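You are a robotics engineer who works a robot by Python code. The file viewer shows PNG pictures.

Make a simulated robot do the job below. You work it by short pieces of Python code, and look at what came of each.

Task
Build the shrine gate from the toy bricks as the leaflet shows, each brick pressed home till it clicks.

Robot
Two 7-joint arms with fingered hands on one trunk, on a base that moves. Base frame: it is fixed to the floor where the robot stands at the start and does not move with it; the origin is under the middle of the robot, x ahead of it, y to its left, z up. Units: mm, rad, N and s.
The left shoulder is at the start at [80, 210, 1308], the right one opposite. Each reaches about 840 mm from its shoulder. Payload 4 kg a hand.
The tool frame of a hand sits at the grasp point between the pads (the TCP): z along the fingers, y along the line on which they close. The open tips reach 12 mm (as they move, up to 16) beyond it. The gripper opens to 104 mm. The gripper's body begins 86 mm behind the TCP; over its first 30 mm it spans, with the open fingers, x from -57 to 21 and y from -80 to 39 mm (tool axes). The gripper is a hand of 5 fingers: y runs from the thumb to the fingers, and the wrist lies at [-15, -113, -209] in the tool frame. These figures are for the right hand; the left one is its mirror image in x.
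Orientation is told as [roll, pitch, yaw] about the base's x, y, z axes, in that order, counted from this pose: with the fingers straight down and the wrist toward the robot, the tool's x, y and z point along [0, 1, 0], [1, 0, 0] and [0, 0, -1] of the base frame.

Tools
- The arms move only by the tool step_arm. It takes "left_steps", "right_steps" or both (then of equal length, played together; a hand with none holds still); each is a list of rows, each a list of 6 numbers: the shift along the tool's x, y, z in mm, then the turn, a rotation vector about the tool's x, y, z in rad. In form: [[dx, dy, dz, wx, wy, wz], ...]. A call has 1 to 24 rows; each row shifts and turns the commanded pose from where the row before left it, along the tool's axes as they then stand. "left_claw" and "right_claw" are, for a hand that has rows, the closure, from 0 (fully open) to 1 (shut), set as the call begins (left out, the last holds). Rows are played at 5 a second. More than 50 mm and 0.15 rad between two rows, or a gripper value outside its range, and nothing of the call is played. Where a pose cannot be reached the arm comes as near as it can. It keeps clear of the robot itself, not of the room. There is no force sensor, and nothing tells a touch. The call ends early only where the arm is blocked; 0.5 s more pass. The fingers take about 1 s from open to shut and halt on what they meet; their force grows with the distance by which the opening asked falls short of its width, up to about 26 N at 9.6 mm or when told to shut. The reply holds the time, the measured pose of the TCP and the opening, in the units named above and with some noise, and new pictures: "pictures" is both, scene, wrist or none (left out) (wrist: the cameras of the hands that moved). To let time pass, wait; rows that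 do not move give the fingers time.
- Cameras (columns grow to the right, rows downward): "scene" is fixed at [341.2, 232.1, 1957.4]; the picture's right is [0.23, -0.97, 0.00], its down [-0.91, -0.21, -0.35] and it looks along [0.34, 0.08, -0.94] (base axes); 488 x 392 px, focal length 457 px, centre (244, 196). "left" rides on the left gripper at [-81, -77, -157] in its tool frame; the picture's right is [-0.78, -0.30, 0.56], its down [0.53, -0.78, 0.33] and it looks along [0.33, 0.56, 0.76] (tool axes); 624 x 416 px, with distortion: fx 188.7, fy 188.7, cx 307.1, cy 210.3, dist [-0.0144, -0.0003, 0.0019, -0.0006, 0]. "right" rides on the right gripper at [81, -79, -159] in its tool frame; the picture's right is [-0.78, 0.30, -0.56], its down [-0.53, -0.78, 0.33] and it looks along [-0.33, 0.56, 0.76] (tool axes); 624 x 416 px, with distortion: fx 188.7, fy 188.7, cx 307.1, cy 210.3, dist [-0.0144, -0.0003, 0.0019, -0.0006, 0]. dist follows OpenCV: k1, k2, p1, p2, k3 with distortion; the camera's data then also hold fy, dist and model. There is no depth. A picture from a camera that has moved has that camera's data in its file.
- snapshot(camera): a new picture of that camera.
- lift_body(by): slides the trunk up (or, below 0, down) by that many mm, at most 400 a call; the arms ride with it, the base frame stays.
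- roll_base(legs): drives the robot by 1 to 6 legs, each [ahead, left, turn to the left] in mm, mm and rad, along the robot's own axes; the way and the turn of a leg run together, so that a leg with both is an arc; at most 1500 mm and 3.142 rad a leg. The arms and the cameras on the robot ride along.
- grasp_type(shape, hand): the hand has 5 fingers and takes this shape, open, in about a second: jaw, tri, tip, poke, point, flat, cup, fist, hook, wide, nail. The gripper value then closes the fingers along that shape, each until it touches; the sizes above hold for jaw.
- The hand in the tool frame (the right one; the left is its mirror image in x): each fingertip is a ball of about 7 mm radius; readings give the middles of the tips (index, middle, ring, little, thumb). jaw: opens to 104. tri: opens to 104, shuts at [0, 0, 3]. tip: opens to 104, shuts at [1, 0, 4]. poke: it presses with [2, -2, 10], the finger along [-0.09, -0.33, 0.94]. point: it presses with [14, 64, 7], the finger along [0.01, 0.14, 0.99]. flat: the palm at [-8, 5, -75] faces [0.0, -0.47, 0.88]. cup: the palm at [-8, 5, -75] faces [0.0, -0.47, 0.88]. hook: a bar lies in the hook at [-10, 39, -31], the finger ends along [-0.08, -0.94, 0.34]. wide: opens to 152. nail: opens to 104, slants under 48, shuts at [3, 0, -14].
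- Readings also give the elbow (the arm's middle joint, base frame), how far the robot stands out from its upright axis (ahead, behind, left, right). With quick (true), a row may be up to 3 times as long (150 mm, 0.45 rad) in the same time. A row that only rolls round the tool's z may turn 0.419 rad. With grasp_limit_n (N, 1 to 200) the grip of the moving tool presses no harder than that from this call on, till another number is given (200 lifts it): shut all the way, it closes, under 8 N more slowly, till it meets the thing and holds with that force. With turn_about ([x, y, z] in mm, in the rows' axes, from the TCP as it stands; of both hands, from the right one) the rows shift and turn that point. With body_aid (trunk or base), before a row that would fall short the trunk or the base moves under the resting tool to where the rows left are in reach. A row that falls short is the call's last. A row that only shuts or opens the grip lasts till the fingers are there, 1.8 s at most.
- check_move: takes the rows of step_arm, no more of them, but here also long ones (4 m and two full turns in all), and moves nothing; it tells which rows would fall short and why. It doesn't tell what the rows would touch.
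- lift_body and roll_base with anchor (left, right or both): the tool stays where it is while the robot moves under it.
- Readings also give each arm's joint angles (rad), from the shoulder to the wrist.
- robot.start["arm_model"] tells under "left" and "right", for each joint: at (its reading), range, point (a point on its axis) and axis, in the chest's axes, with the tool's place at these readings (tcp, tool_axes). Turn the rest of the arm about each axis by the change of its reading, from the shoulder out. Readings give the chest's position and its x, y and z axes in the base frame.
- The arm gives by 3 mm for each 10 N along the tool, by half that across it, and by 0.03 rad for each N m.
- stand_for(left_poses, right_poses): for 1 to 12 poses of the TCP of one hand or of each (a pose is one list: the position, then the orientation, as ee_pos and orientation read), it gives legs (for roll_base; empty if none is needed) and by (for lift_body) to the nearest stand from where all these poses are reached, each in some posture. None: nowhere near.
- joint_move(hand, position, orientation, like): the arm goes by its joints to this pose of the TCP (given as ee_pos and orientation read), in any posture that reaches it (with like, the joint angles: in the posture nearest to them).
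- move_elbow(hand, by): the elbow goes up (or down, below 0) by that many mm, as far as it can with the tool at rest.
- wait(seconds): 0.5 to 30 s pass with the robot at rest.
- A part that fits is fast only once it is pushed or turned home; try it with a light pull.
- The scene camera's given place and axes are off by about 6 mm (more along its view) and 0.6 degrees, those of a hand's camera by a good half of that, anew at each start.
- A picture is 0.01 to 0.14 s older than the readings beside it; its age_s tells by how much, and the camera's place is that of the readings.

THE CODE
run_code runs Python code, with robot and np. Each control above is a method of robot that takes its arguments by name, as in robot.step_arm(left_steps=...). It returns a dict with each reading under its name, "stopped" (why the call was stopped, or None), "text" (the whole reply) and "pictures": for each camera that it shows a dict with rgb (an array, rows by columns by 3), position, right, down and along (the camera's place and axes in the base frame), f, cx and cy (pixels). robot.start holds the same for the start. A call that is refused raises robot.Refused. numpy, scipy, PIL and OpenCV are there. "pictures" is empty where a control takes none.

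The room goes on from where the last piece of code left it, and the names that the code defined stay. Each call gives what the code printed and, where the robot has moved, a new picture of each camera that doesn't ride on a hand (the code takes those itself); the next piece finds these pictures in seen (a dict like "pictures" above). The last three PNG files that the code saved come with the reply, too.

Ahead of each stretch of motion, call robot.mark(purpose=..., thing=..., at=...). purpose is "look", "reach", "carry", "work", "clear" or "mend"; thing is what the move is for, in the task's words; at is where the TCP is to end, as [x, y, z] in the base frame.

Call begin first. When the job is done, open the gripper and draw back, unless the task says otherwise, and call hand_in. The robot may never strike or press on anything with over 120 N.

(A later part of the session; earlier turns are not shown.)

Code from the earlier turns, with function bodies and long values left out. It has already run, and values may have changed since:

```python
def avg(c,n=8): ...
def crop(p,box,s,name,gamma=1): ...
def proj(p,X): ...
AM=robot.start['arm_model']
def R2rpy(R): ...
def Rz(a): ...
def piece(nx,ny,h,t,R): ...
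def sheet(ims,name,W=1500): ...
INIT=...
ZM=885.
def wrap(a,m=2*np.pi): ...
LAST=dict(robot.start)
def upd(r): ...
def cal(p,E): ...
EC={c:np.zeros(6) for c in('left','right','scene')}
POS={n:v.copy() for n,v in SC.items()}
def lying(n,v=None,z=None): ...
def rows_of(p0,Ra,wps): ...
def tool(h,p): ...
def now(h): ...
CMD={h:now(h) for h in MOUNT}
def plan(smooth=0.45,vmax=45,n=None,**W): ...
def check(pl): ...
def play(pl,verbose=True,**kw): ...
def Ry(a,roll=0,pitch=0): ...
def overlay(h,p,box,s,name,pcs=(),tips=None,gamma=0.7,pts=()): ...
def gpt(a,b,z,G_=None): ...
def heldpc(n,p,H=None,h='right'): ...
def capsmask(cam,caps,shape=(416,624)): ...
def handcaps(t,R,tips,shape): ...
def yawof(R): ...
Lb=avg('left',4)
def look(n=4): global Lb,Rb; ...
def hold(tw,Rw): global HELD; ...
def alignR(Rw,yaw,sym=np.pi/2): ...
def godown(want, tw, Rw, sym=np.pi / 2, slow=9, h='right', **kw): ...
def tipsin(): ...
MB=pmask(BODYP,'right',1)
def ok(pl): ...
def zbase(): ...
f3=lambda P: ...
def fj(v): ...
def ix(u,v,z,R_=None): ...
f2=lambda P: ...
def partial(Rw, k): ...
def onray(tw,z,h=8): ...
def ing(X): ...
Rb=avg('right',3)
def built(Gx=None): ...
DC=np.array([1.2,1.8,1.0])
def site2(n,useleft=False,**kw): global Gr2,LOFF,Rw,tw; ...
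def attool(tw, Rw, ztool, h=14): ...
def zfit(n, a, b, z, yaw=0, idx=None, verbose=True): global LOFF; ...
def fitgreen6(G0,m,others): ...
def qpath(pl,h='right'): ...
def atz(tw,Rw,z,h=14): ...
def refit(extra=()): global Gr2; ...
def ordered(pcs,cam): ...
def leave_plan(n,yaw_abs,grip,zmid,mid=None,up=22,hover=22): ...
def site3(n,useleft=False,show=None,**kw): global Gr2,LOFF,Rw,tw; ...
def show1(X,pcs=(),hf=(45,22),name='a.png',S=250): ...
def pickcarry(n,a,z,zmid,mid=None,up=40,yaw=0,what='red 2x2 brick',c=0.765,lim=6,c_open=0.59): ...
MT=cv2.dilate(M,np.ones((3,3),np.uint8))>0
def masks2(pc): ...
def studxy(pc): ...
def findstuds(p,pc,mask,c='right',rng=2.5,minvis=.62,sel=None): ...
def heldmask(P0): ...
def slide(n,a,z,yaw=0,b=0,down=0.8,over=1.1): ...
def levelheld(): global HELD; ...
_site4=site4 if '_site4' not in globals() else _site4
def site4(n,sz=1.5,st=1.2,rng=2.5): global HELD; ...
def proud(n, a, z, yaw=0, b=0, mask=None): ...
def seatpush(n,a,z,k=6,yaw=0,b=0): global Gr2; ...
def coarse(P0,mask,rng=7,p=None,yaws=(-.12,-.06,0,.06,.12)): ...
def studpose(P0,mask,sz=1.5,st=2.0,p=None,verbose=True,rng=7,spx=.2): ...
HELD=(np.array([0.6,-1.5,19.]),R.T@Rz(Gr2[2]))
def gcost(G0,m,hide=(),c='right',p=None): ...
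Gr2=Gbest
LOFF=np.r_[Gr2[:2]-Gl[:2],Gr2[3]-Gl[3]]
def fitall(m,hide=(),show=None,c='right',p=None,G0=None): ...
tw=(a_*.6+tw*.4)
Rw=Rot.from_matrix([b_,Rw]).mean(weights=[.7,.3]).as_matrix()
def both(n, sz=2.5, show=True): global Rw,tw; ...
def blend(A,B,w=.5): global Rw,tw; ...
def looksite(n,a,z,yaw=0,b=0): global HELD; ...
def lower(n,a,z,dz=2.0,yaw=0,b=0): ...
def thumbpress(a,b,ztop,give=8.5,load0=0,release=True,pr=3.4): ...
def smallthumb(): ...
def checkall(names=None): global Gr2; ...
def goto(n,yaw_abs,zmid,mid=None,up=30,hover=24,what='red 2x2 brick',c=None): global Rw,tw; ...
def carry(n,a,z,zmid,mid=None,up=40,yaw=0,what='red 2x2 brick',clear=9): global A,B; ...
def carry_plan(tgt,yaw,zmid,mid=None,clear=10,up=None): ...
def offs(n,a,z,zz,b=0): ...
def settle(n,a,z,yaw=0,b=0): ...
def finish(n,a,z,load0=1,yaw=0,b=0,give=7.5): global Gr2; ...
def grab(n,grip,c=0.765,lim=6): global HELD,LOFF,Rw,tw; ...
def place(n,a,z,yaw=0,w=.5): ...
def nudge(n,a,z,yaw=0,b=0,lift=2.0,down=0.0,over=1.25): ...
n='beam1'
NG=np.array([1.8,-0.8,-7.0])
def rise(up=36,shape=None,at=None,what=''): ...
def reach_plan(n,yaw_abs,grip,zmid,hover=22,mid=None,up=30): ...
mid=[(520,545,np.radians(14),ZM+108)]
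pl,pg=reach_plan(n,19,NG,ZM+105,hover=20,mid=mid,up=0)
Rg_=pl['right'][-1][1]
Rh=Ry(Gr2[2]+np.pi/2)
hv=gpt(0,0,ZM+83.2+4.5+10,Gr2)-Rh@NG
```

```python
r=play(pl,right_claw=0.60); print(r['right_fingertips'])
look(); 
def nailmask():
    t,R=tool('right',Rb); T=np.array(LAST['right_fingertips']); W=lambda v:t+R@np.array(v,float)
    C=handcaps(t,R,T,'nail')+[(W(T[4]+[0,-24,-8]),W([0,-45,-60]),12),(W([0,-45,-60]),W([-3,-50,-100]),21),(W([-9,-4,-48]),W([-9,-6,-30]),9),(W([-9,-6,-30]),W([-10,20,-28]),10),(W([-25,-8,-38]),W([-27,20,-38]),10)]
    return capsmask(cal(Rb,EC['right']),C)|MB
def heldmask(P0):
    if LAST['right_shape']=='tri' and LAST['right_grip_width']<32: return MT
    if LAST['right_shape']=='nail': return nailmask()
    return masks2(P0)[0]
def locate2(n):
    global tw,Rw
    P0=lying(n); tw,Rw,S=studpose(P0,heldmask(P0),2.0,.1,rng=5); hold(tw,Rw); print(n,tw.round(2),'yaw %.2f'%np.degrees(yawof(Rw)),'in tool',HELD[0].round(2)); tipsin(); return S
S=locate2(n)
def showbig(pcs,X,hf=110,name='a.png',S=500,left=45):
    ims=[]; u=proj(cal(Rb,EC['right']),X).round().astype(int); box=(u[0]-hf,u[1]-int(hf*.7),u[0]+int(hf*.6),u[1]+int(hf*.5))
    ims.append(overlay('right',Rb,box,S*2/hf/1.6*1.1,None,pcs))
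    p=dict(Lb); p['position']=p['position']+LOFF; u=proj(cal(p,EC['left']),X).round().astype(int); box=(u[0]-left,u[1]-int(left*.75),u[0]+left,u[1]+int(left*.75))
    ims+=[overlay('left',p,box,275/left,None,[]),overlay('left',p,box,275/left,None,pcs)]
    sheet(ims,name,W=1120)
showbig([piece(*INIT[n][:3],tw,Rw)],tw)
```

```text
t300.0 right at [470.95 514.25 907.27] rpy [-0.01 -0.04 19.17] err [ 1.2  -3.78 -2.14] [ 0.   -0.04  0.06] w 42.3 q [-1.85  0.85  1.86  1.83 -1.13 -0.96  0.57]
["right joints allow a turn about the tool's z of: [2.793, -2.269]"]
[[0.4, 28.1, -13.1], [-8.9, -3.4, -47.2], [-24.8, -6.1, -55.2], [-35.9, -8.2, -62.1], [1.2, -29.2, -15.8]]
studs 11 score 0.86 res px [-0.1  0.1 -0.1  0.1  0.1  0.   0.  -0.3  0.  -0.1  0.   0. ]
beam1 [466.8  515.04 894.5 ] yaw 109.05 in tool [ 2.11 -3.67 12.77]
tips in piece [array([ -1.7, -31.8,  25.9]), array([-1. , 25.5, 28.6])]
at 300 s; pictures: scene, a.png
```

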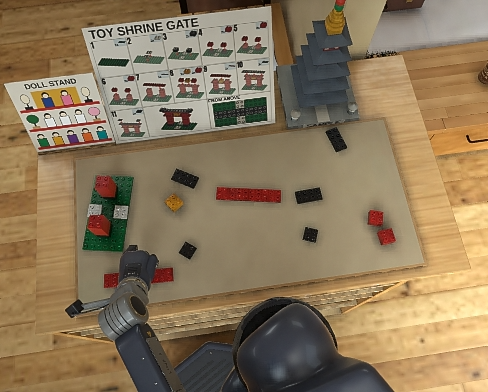

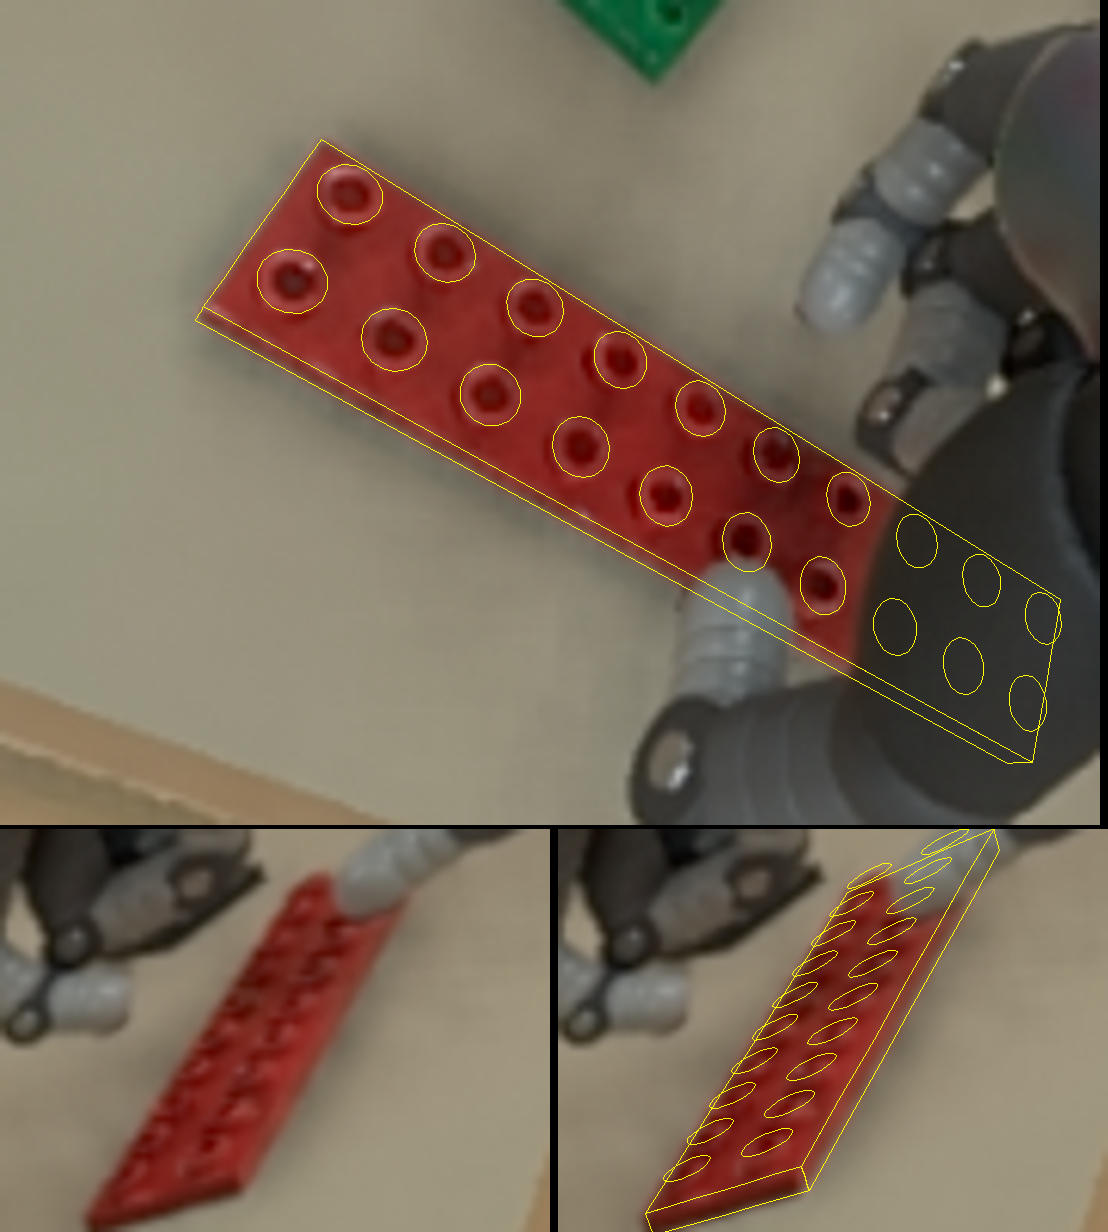

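```python
import inspect
look(); S=locate2('beam1')
overlay('right',Rb,(0,0,624,416),2,'a.png',[piece(*INIT['beam1'][:3],tw,Rw)],tips=LAST['right_fingertips'])
sc=avg('scene',4); crop(sc,(0,0,488,392),2.5,'b.png')
print(LAST['right_fingertips'],LAST['right_grip_width'])
```

```text
studs 11 score 0.86 res px [-0.1  0.1 -0.1  0.1  0.1  0.   0.  -0.3  0.  -0.1  0.   0.1]
beam1 [466.79 515.05 894.52] yaw 109.07 in tool [ 2.13 -3.68 12.74]
tips in piece [array([ -1.7, -31.8,  25.9]), array([-1. , 25.5, 28.5])]
[[0.4, 28.1, -13.1], [-8.9, -3.4, -47.2], [-24.8, -6.1, -55.2], [-35.9, -8.2, -62.1], [1.2, -29.2, -15.8]] 42.3
at 300 s; pictures: a.png, b.png
```

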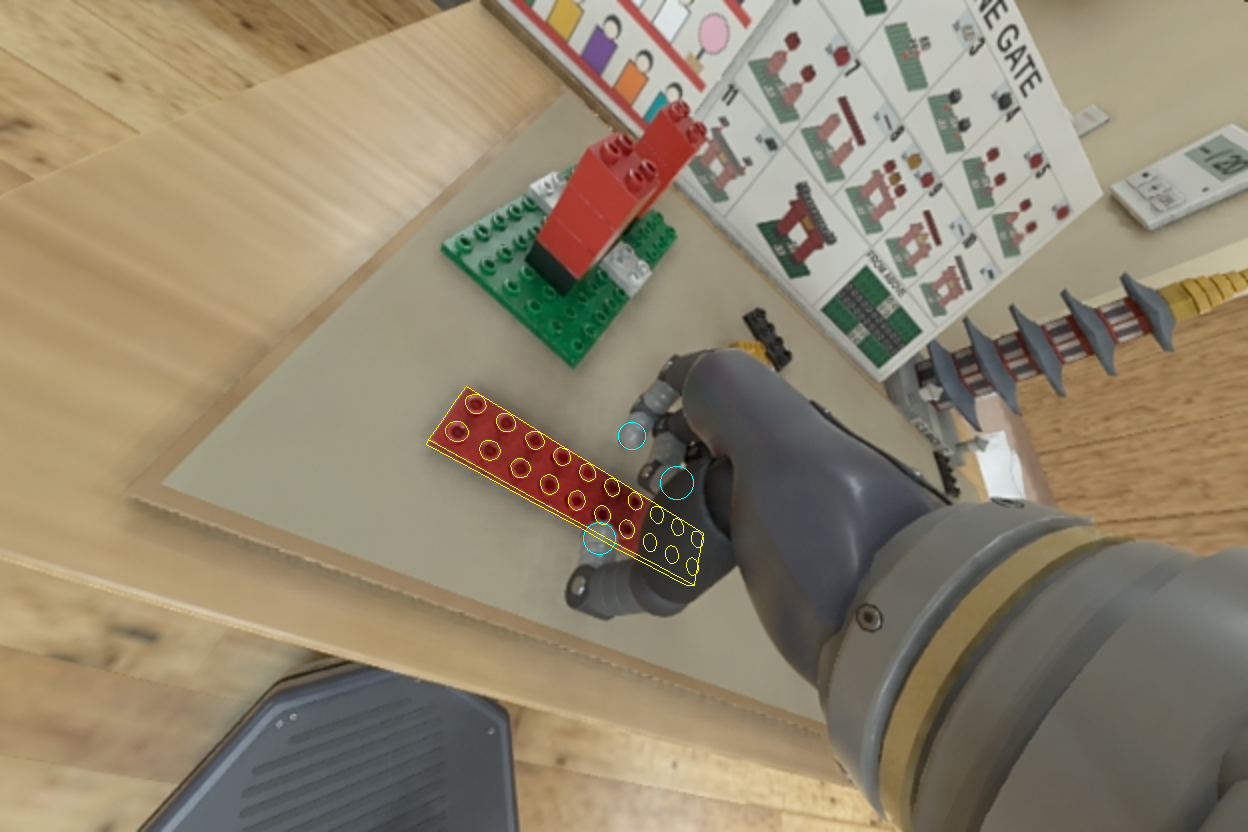

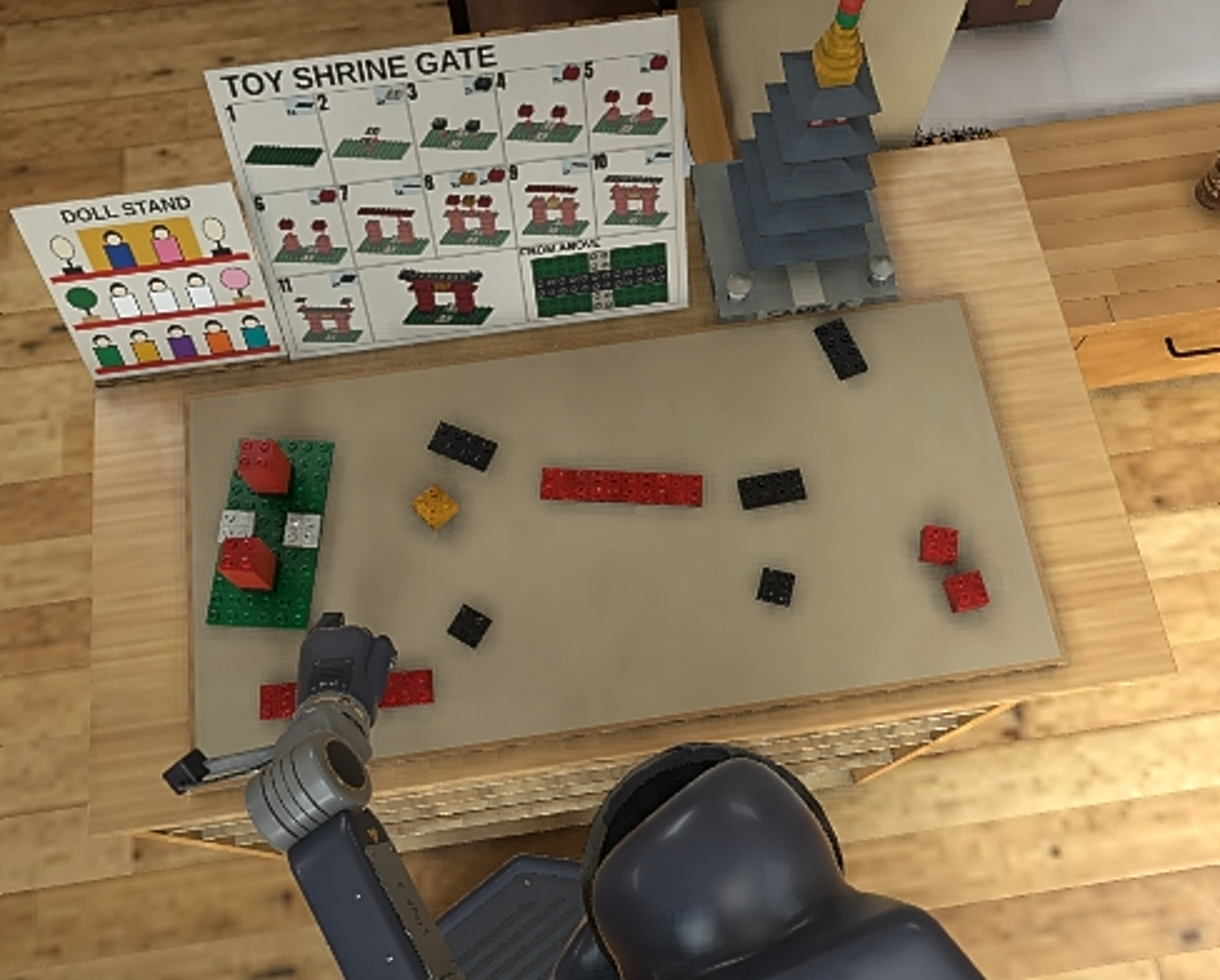

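```python
n='beam1'
robot.mark(purpose='reach',thing='red 2x10 beam',at=(tw-Ry(np.radians(19))@NG).round().tolist())
r=godown(NG,tw,Rw,sym=np.pi); print(r['right_fingertips'])
look(); P0=piece(*INIT[n][:3],tw,Rw); tw,Rw,S=studpose(P0,heldmask(P0),2.0,.1,rng=4); hold(tw,Rw); print(tw.round(2),np.degrees(yawof(Rw)).round(2),'in tool',HELD[0].round(2)); tipsin()
show1(tw,[piece(*INIT[n][:3],tw,Rw)],(75,45))
```

```text
t300.9 right at [467.77 514.54 889.52] rpy [ 0.2  -0.15 19.08] err [ 0.84 -2.85 -0.14] [ 0.23 -0.08  0.08] w 42.3 q [-1.82  0.92  1.95  1.78 -1.18 -0.83  0.56]
["right joints allow a turn about the tool's z of: [2.618, -2.443]"]
[[0.9, 27.9, -14.0], [-8.9, -3.4, -47.2], [-24.8, -6.1, -55.2], [-35.9, -8.2, -62.1], [1.2, -29.2, -15.8]]
studs 10 score 0.86 res px [-0.1  0.2  0.1  0.  -0.2 -0.1  0.1 -0.1 -0.1 -0.   0.1  0. ]
[466.61 516.05 895.59] 108.93 in tool [ 1.83 -0.59 -6.06]
tips in piece [array([ -0.9, -28.5,   8. ]), array([-0.7, 28.6,  9.7])]
at 301 s; pictures: scene, a.png
```

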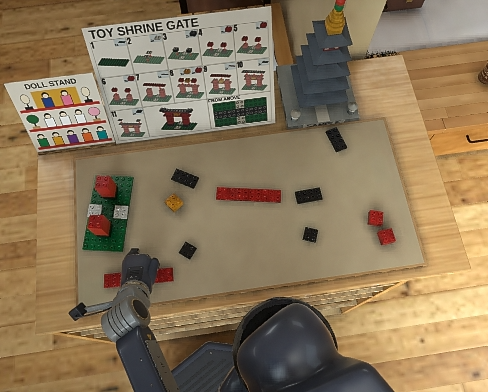

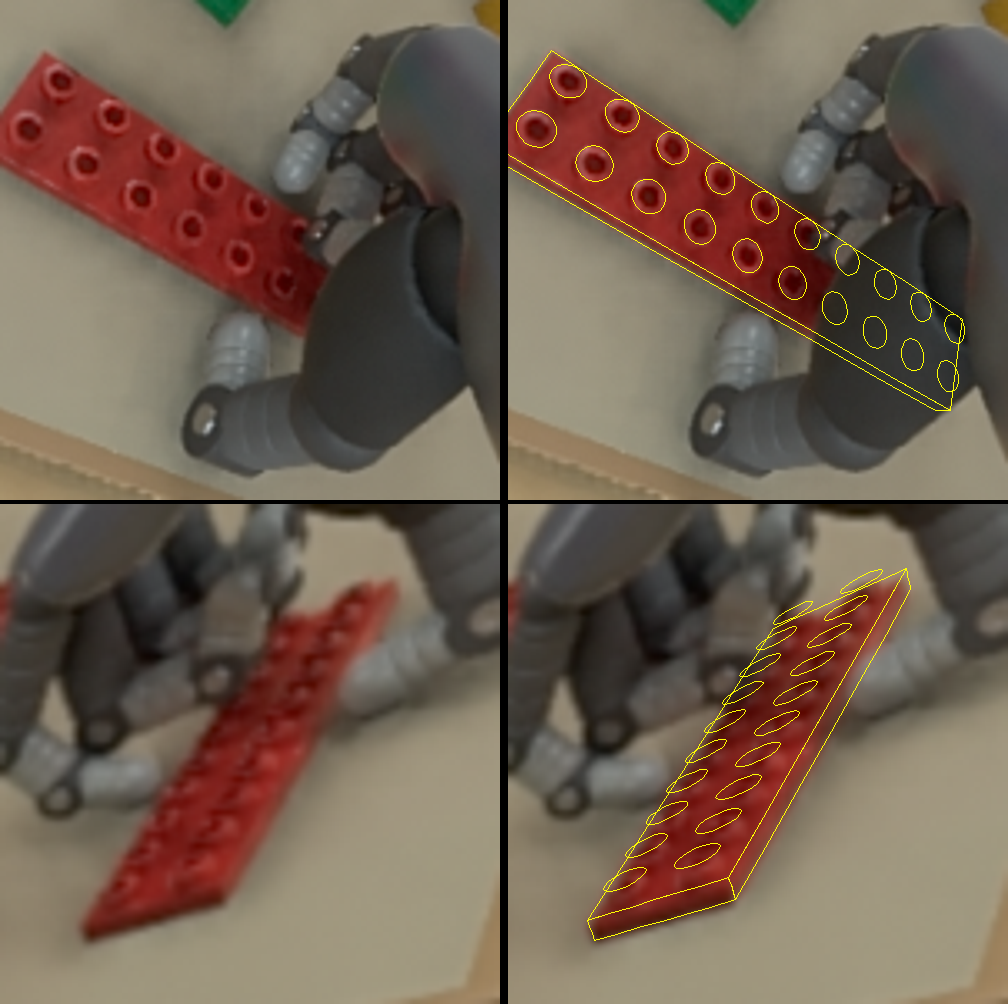

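```python
p,R=CMD['right']; p1=p+[0,0,-1.0]
r=play({'right':[(p1,R)]*3},right_claw=0.785,grasp_limit_n=4); print(r['right_fingertips'])
look(); P0=piece(*INIT[n][:3],tw,Rw); tw,Rw,S=studpose(P0,heldmask(P0),2.0,2,rng=4); hold(tw,Rw); print(tw.round(2),np.degrees(yawof(Rw)).round(2),'tilt',np.degrees(Rw[:2,2]).round(1),'in tool',HELD[0].round(2)); tipsin()
show1(tw,[piece(*INIT[n][:3],tw,Rw)],(75,45))
```

```text
t302.0 right at [467.86 514.   887.32] rpy [-0.   -0.09 19.16] err [ 0.93 -3.39 -1.35] [ 0.03 -0.08  0.15] w 30.3 q [-1.81  0.95  1.97  1.78 -1.18 -0.8   0.55]
["right joints allow a turn about the tool's z of: [2.618, -2.443]"]
[[1.9, 20.3, -14.5], [-8.4, -2.8, -49.9], [-25.1, -6.5, -58.1], [-36.6, -6.9, -63.4], [2.0, -23.5, -15.7]]
studs 10 score 0.86 res px [-0.   0.2  0.   0.  -0.  -0.1  0.   0.  -0.1 -0.1  0.  -0.1]
[464.78 515.42 894.83] 109.29 tilt [-0.1  0.2] in tool [ 2.35 -2.42 -7.51]
tips in piece [array([ -0.5, -22.7,   7. ]), array([-0.3, 21.1,  8.2])]
at 302 s; pictures: scene, a.png
```

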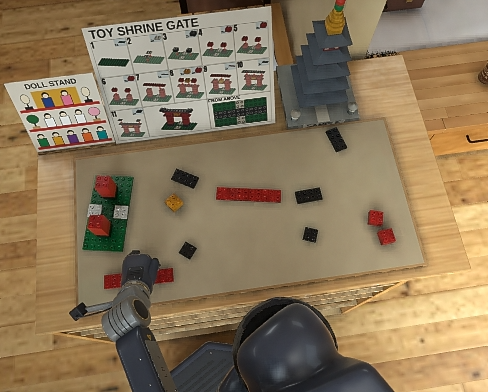

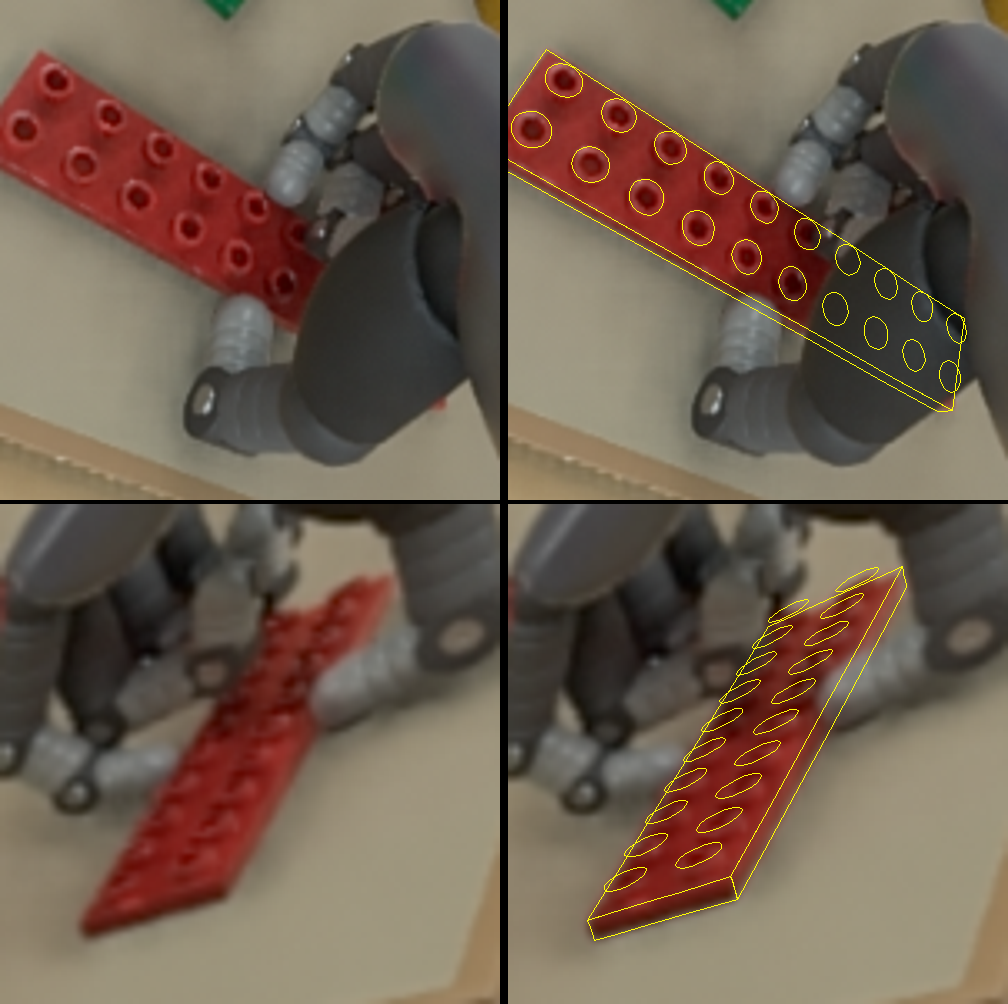

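```python
robot.mark(purpose='carry',thing='red 2x10 beam',at=gpt(0,0,ZM+83.2-7,Gr2).round().tolist())
p,R=CMD['right']
r=play({'right':[(p+[0,0,z],R) for z in (3,8,15,24)]}); print(r['right_fingertips'])
look(); P0=heldpc(n,Rb); tw,Rw,S=studpose(P0,heldmask(P0),4,6,rng=6); hold(tw,Rw); print(tw.round(2),np.degrees(yawof(Rw)).round(2),'tilt',np.degrees(Rw[:2,2]).round(1),'in tool',HELD[0].round(2)); tipsin()
show1(tw,[piece(*INIT[n][:3],tw,Rw)],(75,45))
```

```text
t303.3 right at [466.31 514.75 911.95] rpy [ 0.16 -0.06 19.14] err [-0.61 -2.64 -0.71] [ 0.17 -0.    0.13] w 27.0 q [-1.75  1.1   1.99  1.84 -1.26 -0.73  0.45]
["right joints allow a turn about the tool's z of: [2.793, -2.269]"]
[[1.8, 20.0, -13.9], [-9.6, -2.6, -54.8], [-25.2, -5.4, -61.9], [-35.9, -6.7, -67.9], [2.3, -23.4, -14.2]]
studs 10 score 0.86 res px [-0.1  0.1  0.1 -0.   0.1 -0.   0.  -0.1 -0.1  0.2 -0.1 -0.1]
[464.16 516.32 916.99] 109.25 tilt [-0.2  2. ] in tool [ 2.21 -1.52 -5.03]
tips in piece [array([ -0.8, -21.4,   9.1]), array([-0.2, 22. ,  9. ])]
at 303 s; pictures: scene, a.png
```

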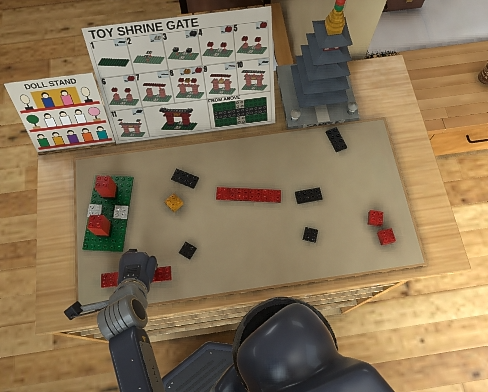

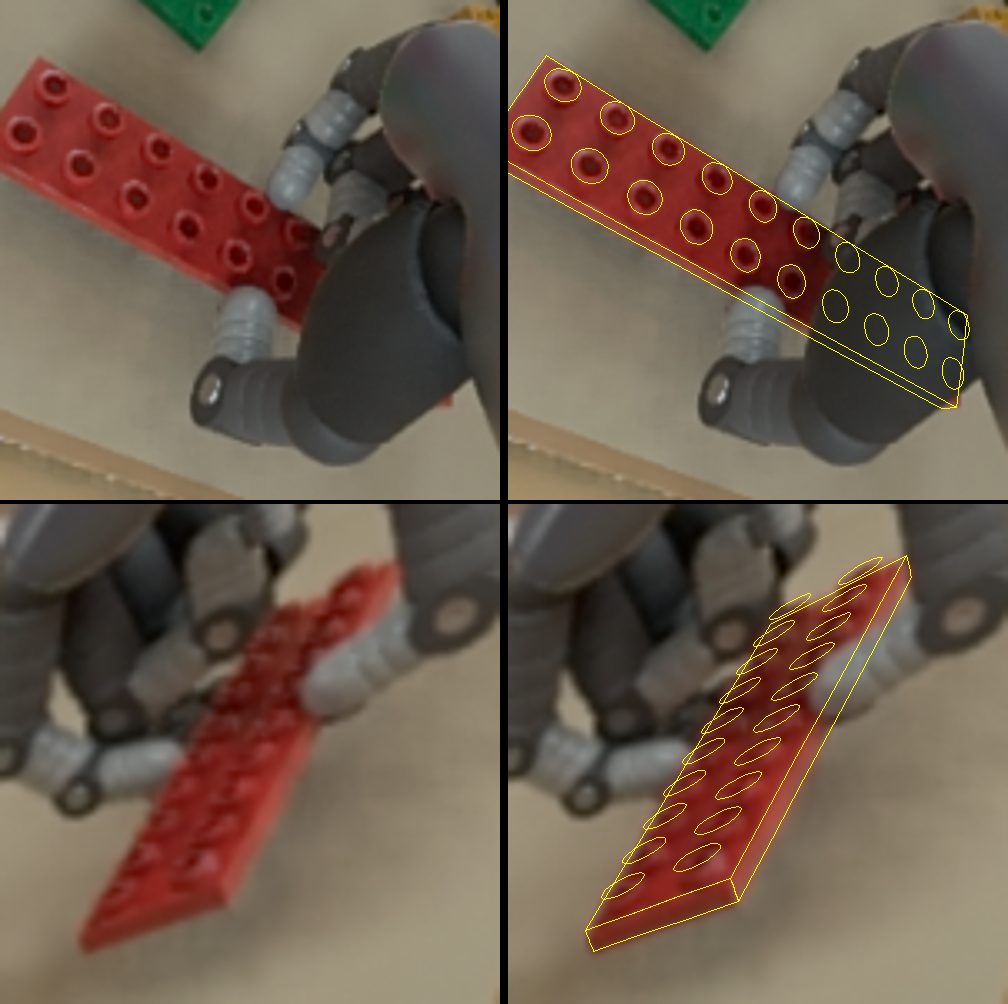

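```python
def beamplan(n,z,mids,clear=10,first=30,yaw=None,a=0,sp=25):
    yaw=Gr2[2]+np.pi/2 if yaw is None else yaw
    Rh=Ry(yaw); dy=wrap(yawof(Rh@HELD[1])-Gr2[2],np.pi/2); Rh=Ry(yaw-dy)
    hv=gpt(a,0,ZM+z+4.5+clear,Gr2)-Rh@HELD[0]+DC; p,R=CMD['right']
    W=[(np.r_[m[0],m[1],ZM+m[2]],Ry(np.radians(m[3])),sp) for m in mids]
    d=hv-W[-1][0]; d[2]=0; e=d/np.linalg.norm(d)
    W+=[(hv-e*14+[0,0,10],Rh,sp),(hv,Rh,9)]
    return plan(right=W),hv
pl,hv=beamplan(n,83.2,[(472,520,60,27),(500,540,105,50),(550,590,112,82)])
o=ok(pl); print(o,len(pl['right']),hv,DC); qpath(pl)
for p,R in pl['right']:
    c=p-DC+R@HELD[0]; Rb_=R@HELD[1]; E=[ing(c+Rb_@[s,t,0]) for s in np.linspace(-80,80,17) for t in(-16,16)]
    E=np.array(E); d=min(np.maximum(np.maximum(abs(abs(E[:,0])-48)-16,abs(E[:,1])-16),E[:,2]-87.7))
    print(ing(c),round(np.degrees(R2rpy(R)[2])),round(d,1))
```

```text
every row is in reach 16 [604.31109318 641.54317338 989.07761601] [1.2 1.8 1. ]
min q2 1.13  min margin 0.29  max err 0.0 [-0.67  1.23  1.53  1.29 -0.59 -1.47 -1.53]
[-156.67  -93.78   25.29] 20 76.9
[-154.4   -93.18   43.87] 23 74.8
[-149.89  -91.54   64.92] 28 70.7
[-140.88  -87.56   80.58] 35 64.8
[-130.98  -83.14   95.11] 43 58.6
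[-120.64  -78.03  107.05] 50 50.7
[-108.09  -70.04  110.91] 57 40.5
[-94.62 -61.06 112.53] 65 29.4
[-81.1  -52.08 114.16] 72 25.9
[-67.49 -43.1  115.49] 79 26.6
[-50.39 -32.12 114.21] 86 24.9
[-30.43 -19.48 111.01] 94 21.4
[-13.36  -8.66 107.38] 99 17.4
[ -5.55  -3.62 102.72] 100 12.3
[-0.93 -0.61 98.78] 100 8.4
[ 0.    0.   97.98] 100 7.6
at 303 s; pictures: scene
```

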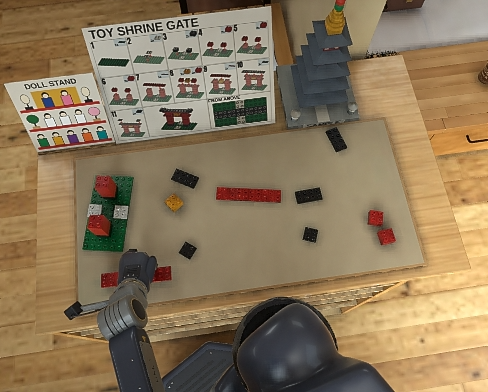

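```python
pl,hv=beamplan(n,83.2,[(472,520,60,27),(500,540,105,50),(550,590,112,82)],clear=12)
r=play(pl); print(r['right_fingertips'])
look(); overlay('right',Rb,(100,60,460,340),3.3,'b.png',[heldpc(n,Rb)]+built())
S=_site4(n,3,5,6)
showbig([piece(*INIT[n][:3],tw,Rw)],tw)
```

```text
t307.0 right at [605.6  641.05 990.74] rpy [ -0.01  -0.03 100.45] err [ 1.28 -0.49 -0.33] [ 0.03 -0.01  0.19] w 26.0 q [-0.64  1.06  1.29  1.31 -0.36 -1.57 -1.38]
["right joints allow a turn about the tool's z of: [2.967, -1.396]"]
[[1.6, 19.6, -13.8], [-9.6, -2.6, -54.8], [-24.7, -5.7, -63.8], [-35.9, -6.7, -67.9], [3.3, -23.0, -15.0]]
studs 11 score 0.90 res px [ 0.2  0.2 -0.   0.2 -0.5 -0.1  0.1 -0.1  0.1  0.   0.  -0. ]
green [605.389 640.522   0.174  -1.079] | piece [-1.42 -0.11 98.56] yaw -0.70 tilt a,b [-12.3  -1.2] in tool [ 1.72 -0.58 -2.15]
at 307 s; pictures: scene, b.png, a.png
```

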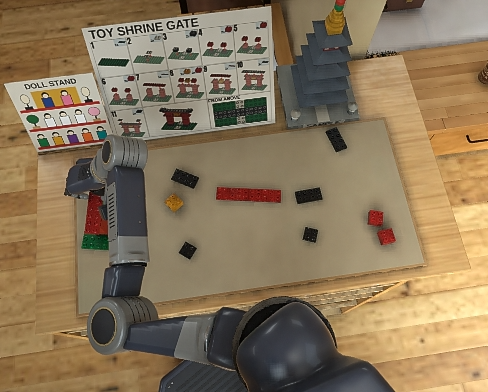

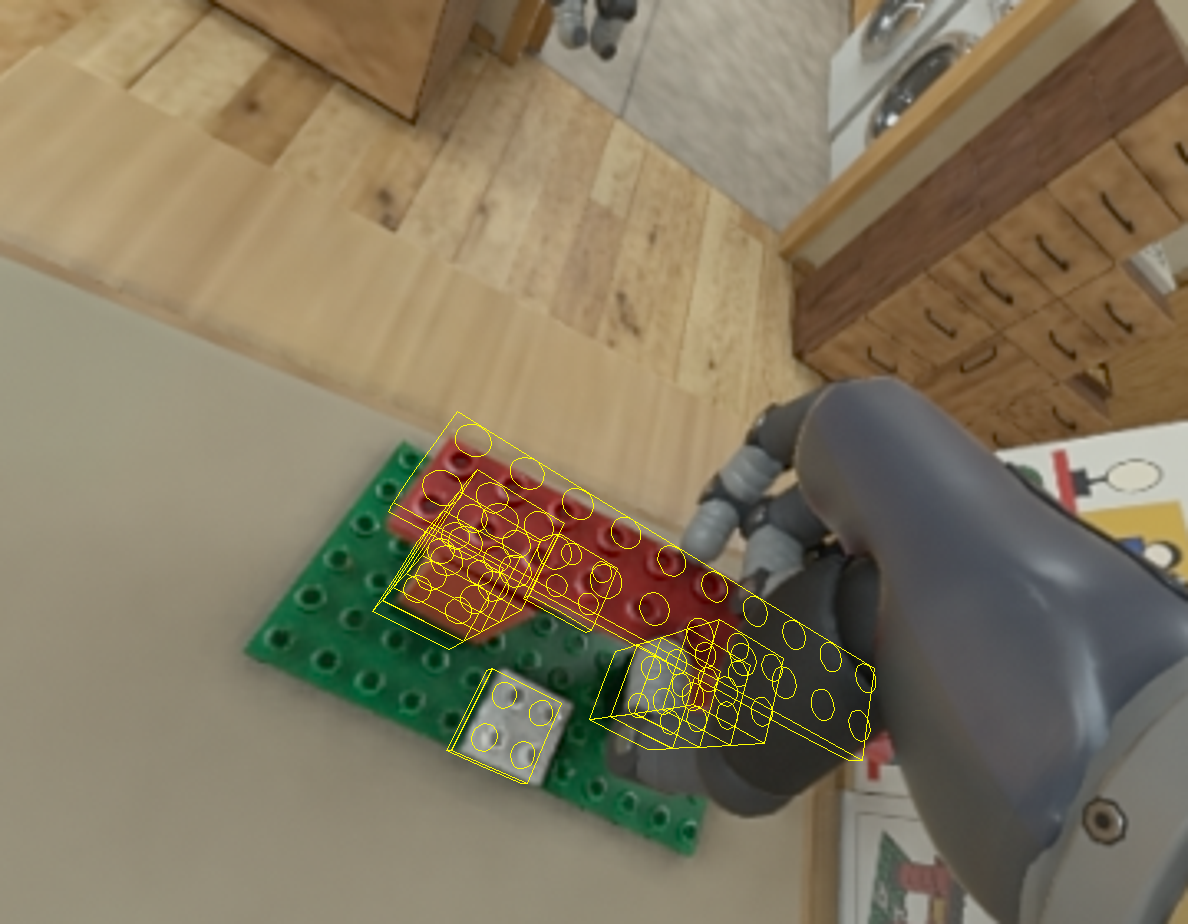

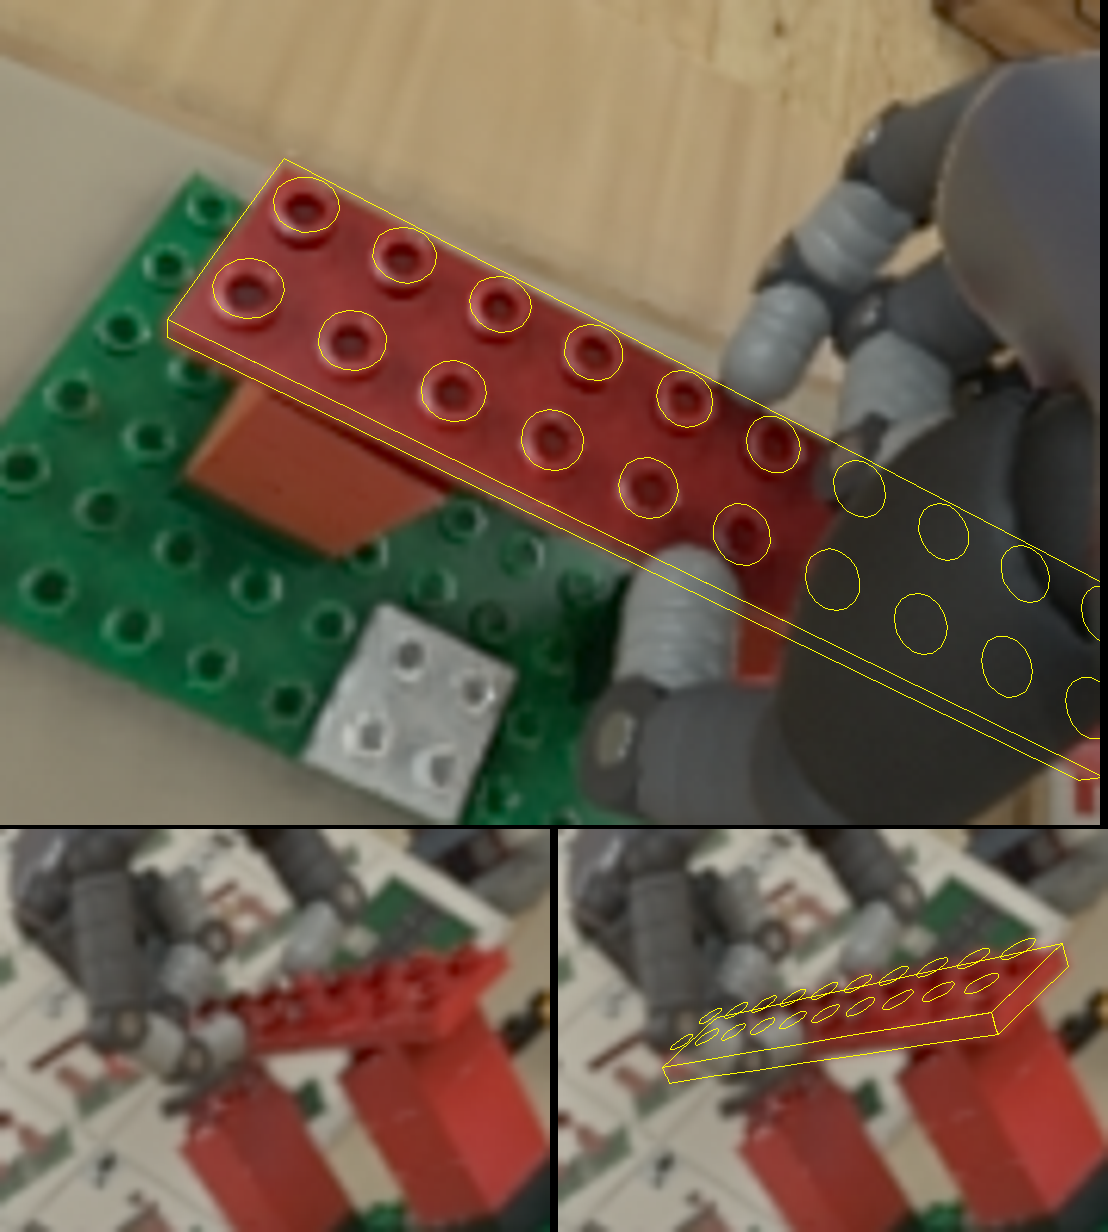

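```python
A,B=both(n,sz=4,show=False)
for t_,R_ in (A,B):
    print([ing(t_+R_@[s,0,0]) for s in (-60.8,60.8)])
p=dict(Lb); p['position']=p['position']+LOFF; u=proj(cal(p,EC['left']),tw).round().astype(int); box=(u[0]-50,u[1]-35,u[0]+55,u[1]+35)
pcs=[piece(*INIT[n][:3],*A),piece(*INIT[n][:3],*B)|{'col':(0,255,255)}]
sheet([overlay('left',p,box,10,None,[]),overlay('left',p,box,10,None,pcs+built()[-2:],tips=None)],'a.png',W=1100)
```

```text
studs 12 score 0.84 res px [ 0.1 -0.2  0.4 -0.3 -0.   0.  -0.4 -0.1  0.1 -0.   0.1  0.1]
green [605.488 640.576   0.173  -1.342] | piece [ -1.68  -0.98 100.21] yaw -0.74 tilt a,b [-13.6   0.8] in tool [ 1.88 -1.41 -3.54]
   outline: [-1.61 -0.85 99.72] yaw -0.84 tilt a,b [-13.5   0.1]
[array([ 57.38,  -1.67, 114.6 ]), array([-60.75,  -0.29,  85.82])]
[array([ 57.47,  -1.72, 114.04]), array([-60.69,   0.03,  85.39])]
at 307 s; pictures: a.png
```

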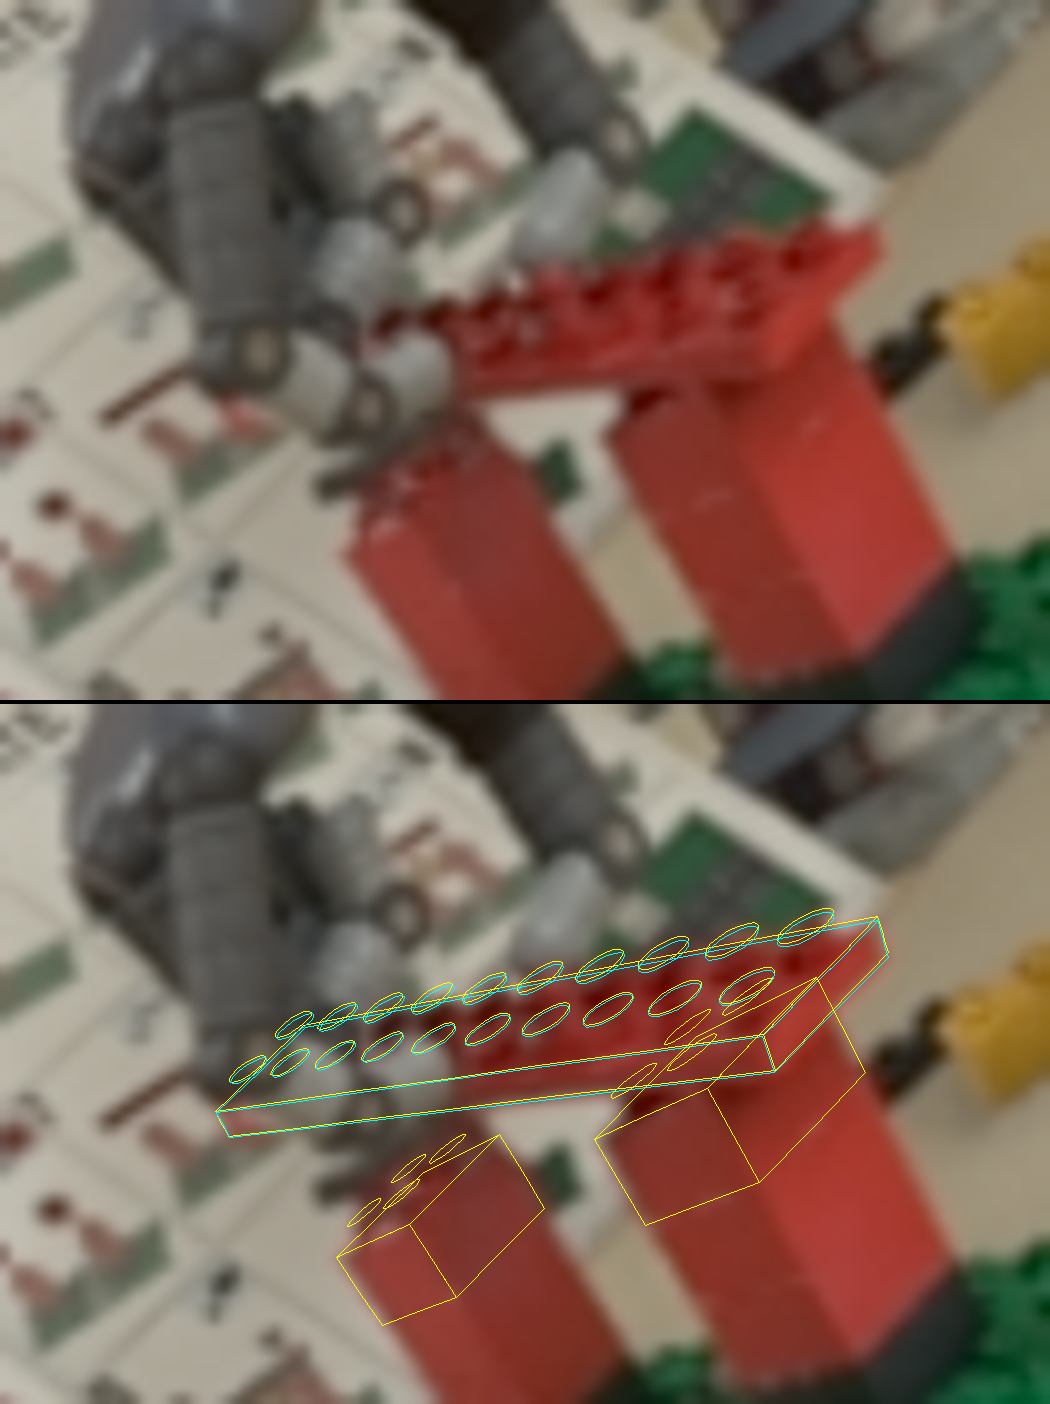

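```python
blend(A,B,.5)
piv=tw+Rw[:,2]*6; tg=gpt(0,0,ZM+Gr2[3]+83.2+2.8+6,Gr2); d=tg-piv; print(Rz(-Gr2[2])@d)
p,R=CMD['right']; dy=-wrap(yawof(Rw)-Gr2[2],np.pi/2); print(np.degrees(dy))
rows=[(p+np.r_[d[:2]*g,d[2]*f],Rz(dy*min(1,2*f))@R) for f,g in ((.25,.35),(.5,.65),(.75,.88),(.92,1),(1,1))]
r=play({'right':rows}); print(r['right_fingertips'])
t,R_=now('right'); HELD=(R_.T@(gpt(0,0,ZM+Gr2[3]+83.2+3.5,Gr2)-t),R_.T@alignR(Rw,Gr2[2]))
S=_site4(n,2,2,6)
for zz in (2.8,4.5): print(' if %.1f proud:'%zz,offs(n,0,83.2,zz).round(2),end='')
showbig([piece(*INIT[n][:3],gpt(0,0,ZM+Gr2[3]+83.2+3,Gr2),Rz(Gr2[2]))],tw)
```

```text
[  3.06461375   0.86708534 -13.79480291]
0.7909166841634794
t308.2 right at [609.14 641.14 978.83] rpy [ -0.05  -0.12 100.89] err [ 1.96 -1.79  1.55] [ 0.13 -0.02 -0.16] w 26.0 q [-0.63  1.04  1.29  1.28 -0.34 -1.54 -1.4 ]
["right joints allow a turn about the tool's z of: [2.967, -1.222]"]
[[1.6, 19.6, -13.8], [-9.6, -2.6, -54.8], [-24.7, -5.7, -63.8], [-35.9, -6.7, -67.9], [3.1, -23.2, -13.4]]
studs 12 score 0.84 res px [ 1.3  1.  -0.1 -0.2 -0.   0.  -0.2 -0.1 -0.   0.1  0.1 -0.1]
green [606.463 640.486   0.17   -1.012] | piece [-0.45 -0.94 87.61] yaw -0.39 tilt a,b [-0.2 -0.3] in tool [ 3.22 -1.06 -3.19]
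 if 2.8 proud: [ 0.36 -0.07] if 4.5 proud: [-0.49 -0.99]
at 308 s; pictures: scene, a.png
```

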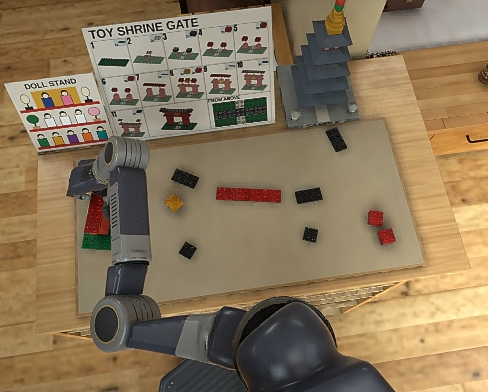

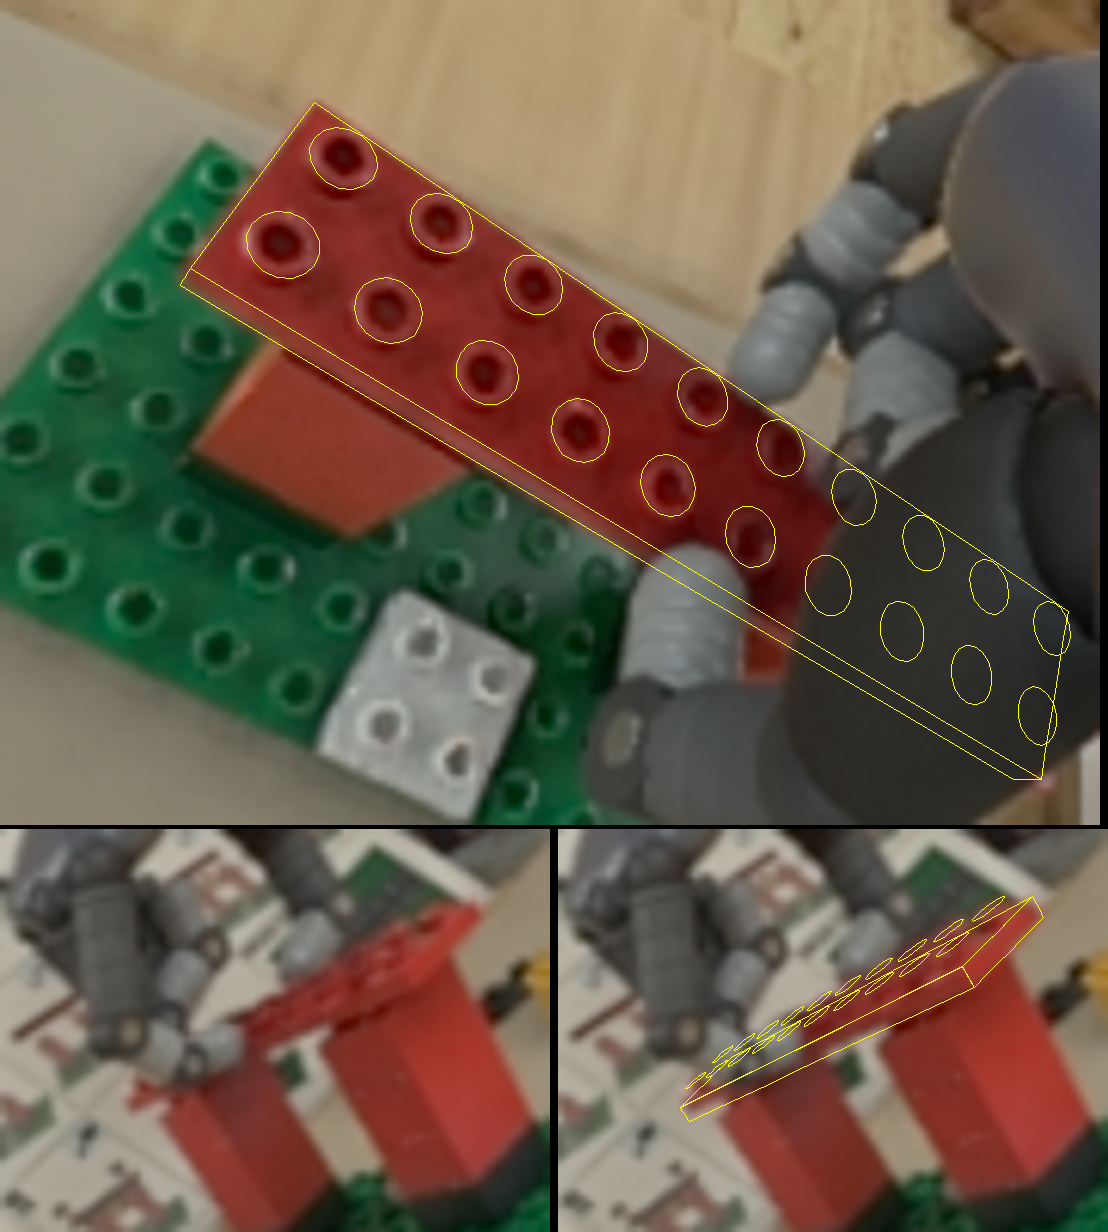

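```python
look(12)
def pcz(n,zz,a=0,z=83.2): return piece(*INIT[n][:3],atz(tw,Rw,ZM+Gr2[3]+z+zz,h=INIT[n][2]+4.5),Rw)
p=dict(Lb); p['position']=p['position']+LOFF; u=proj(cal(p,EC['left']),gpt(-45,0,ZM+83,Gr2)).round().astype(int); box=(u[0]-28,u[1]-20,u[0]+28,u[1]+18)
sheet([overlay('left',p,box,18,None,[]),overlay('left',p,box,18,None,[pcz(n,2.8),pcz(n,4.5)|{'col':(0,255,255)}]+[built()[-1]|{'col':(0,255,0)}],tips=None)],'a.png',W=1100)
u=proj(cal(Rb,EC['right']),gpt(-48,-16,ZM+80,Gr2)).round().astype(int); box=(u[0]-32,u[1]-25,u[0]+32,u[1]+25)
sheet([overlay('right',Rb,box,15,None,[]),overlay('right',Rb,box,15,None,[pcz(n,2.8),pcz(n,4.5)|{'col':(0,255,255)}]+[built()[-1]|{'col':(0,255,0)}],tips=None)],'b.png',W=1100)
```

```text
at 308 s; pictures: a.png, b.png
```

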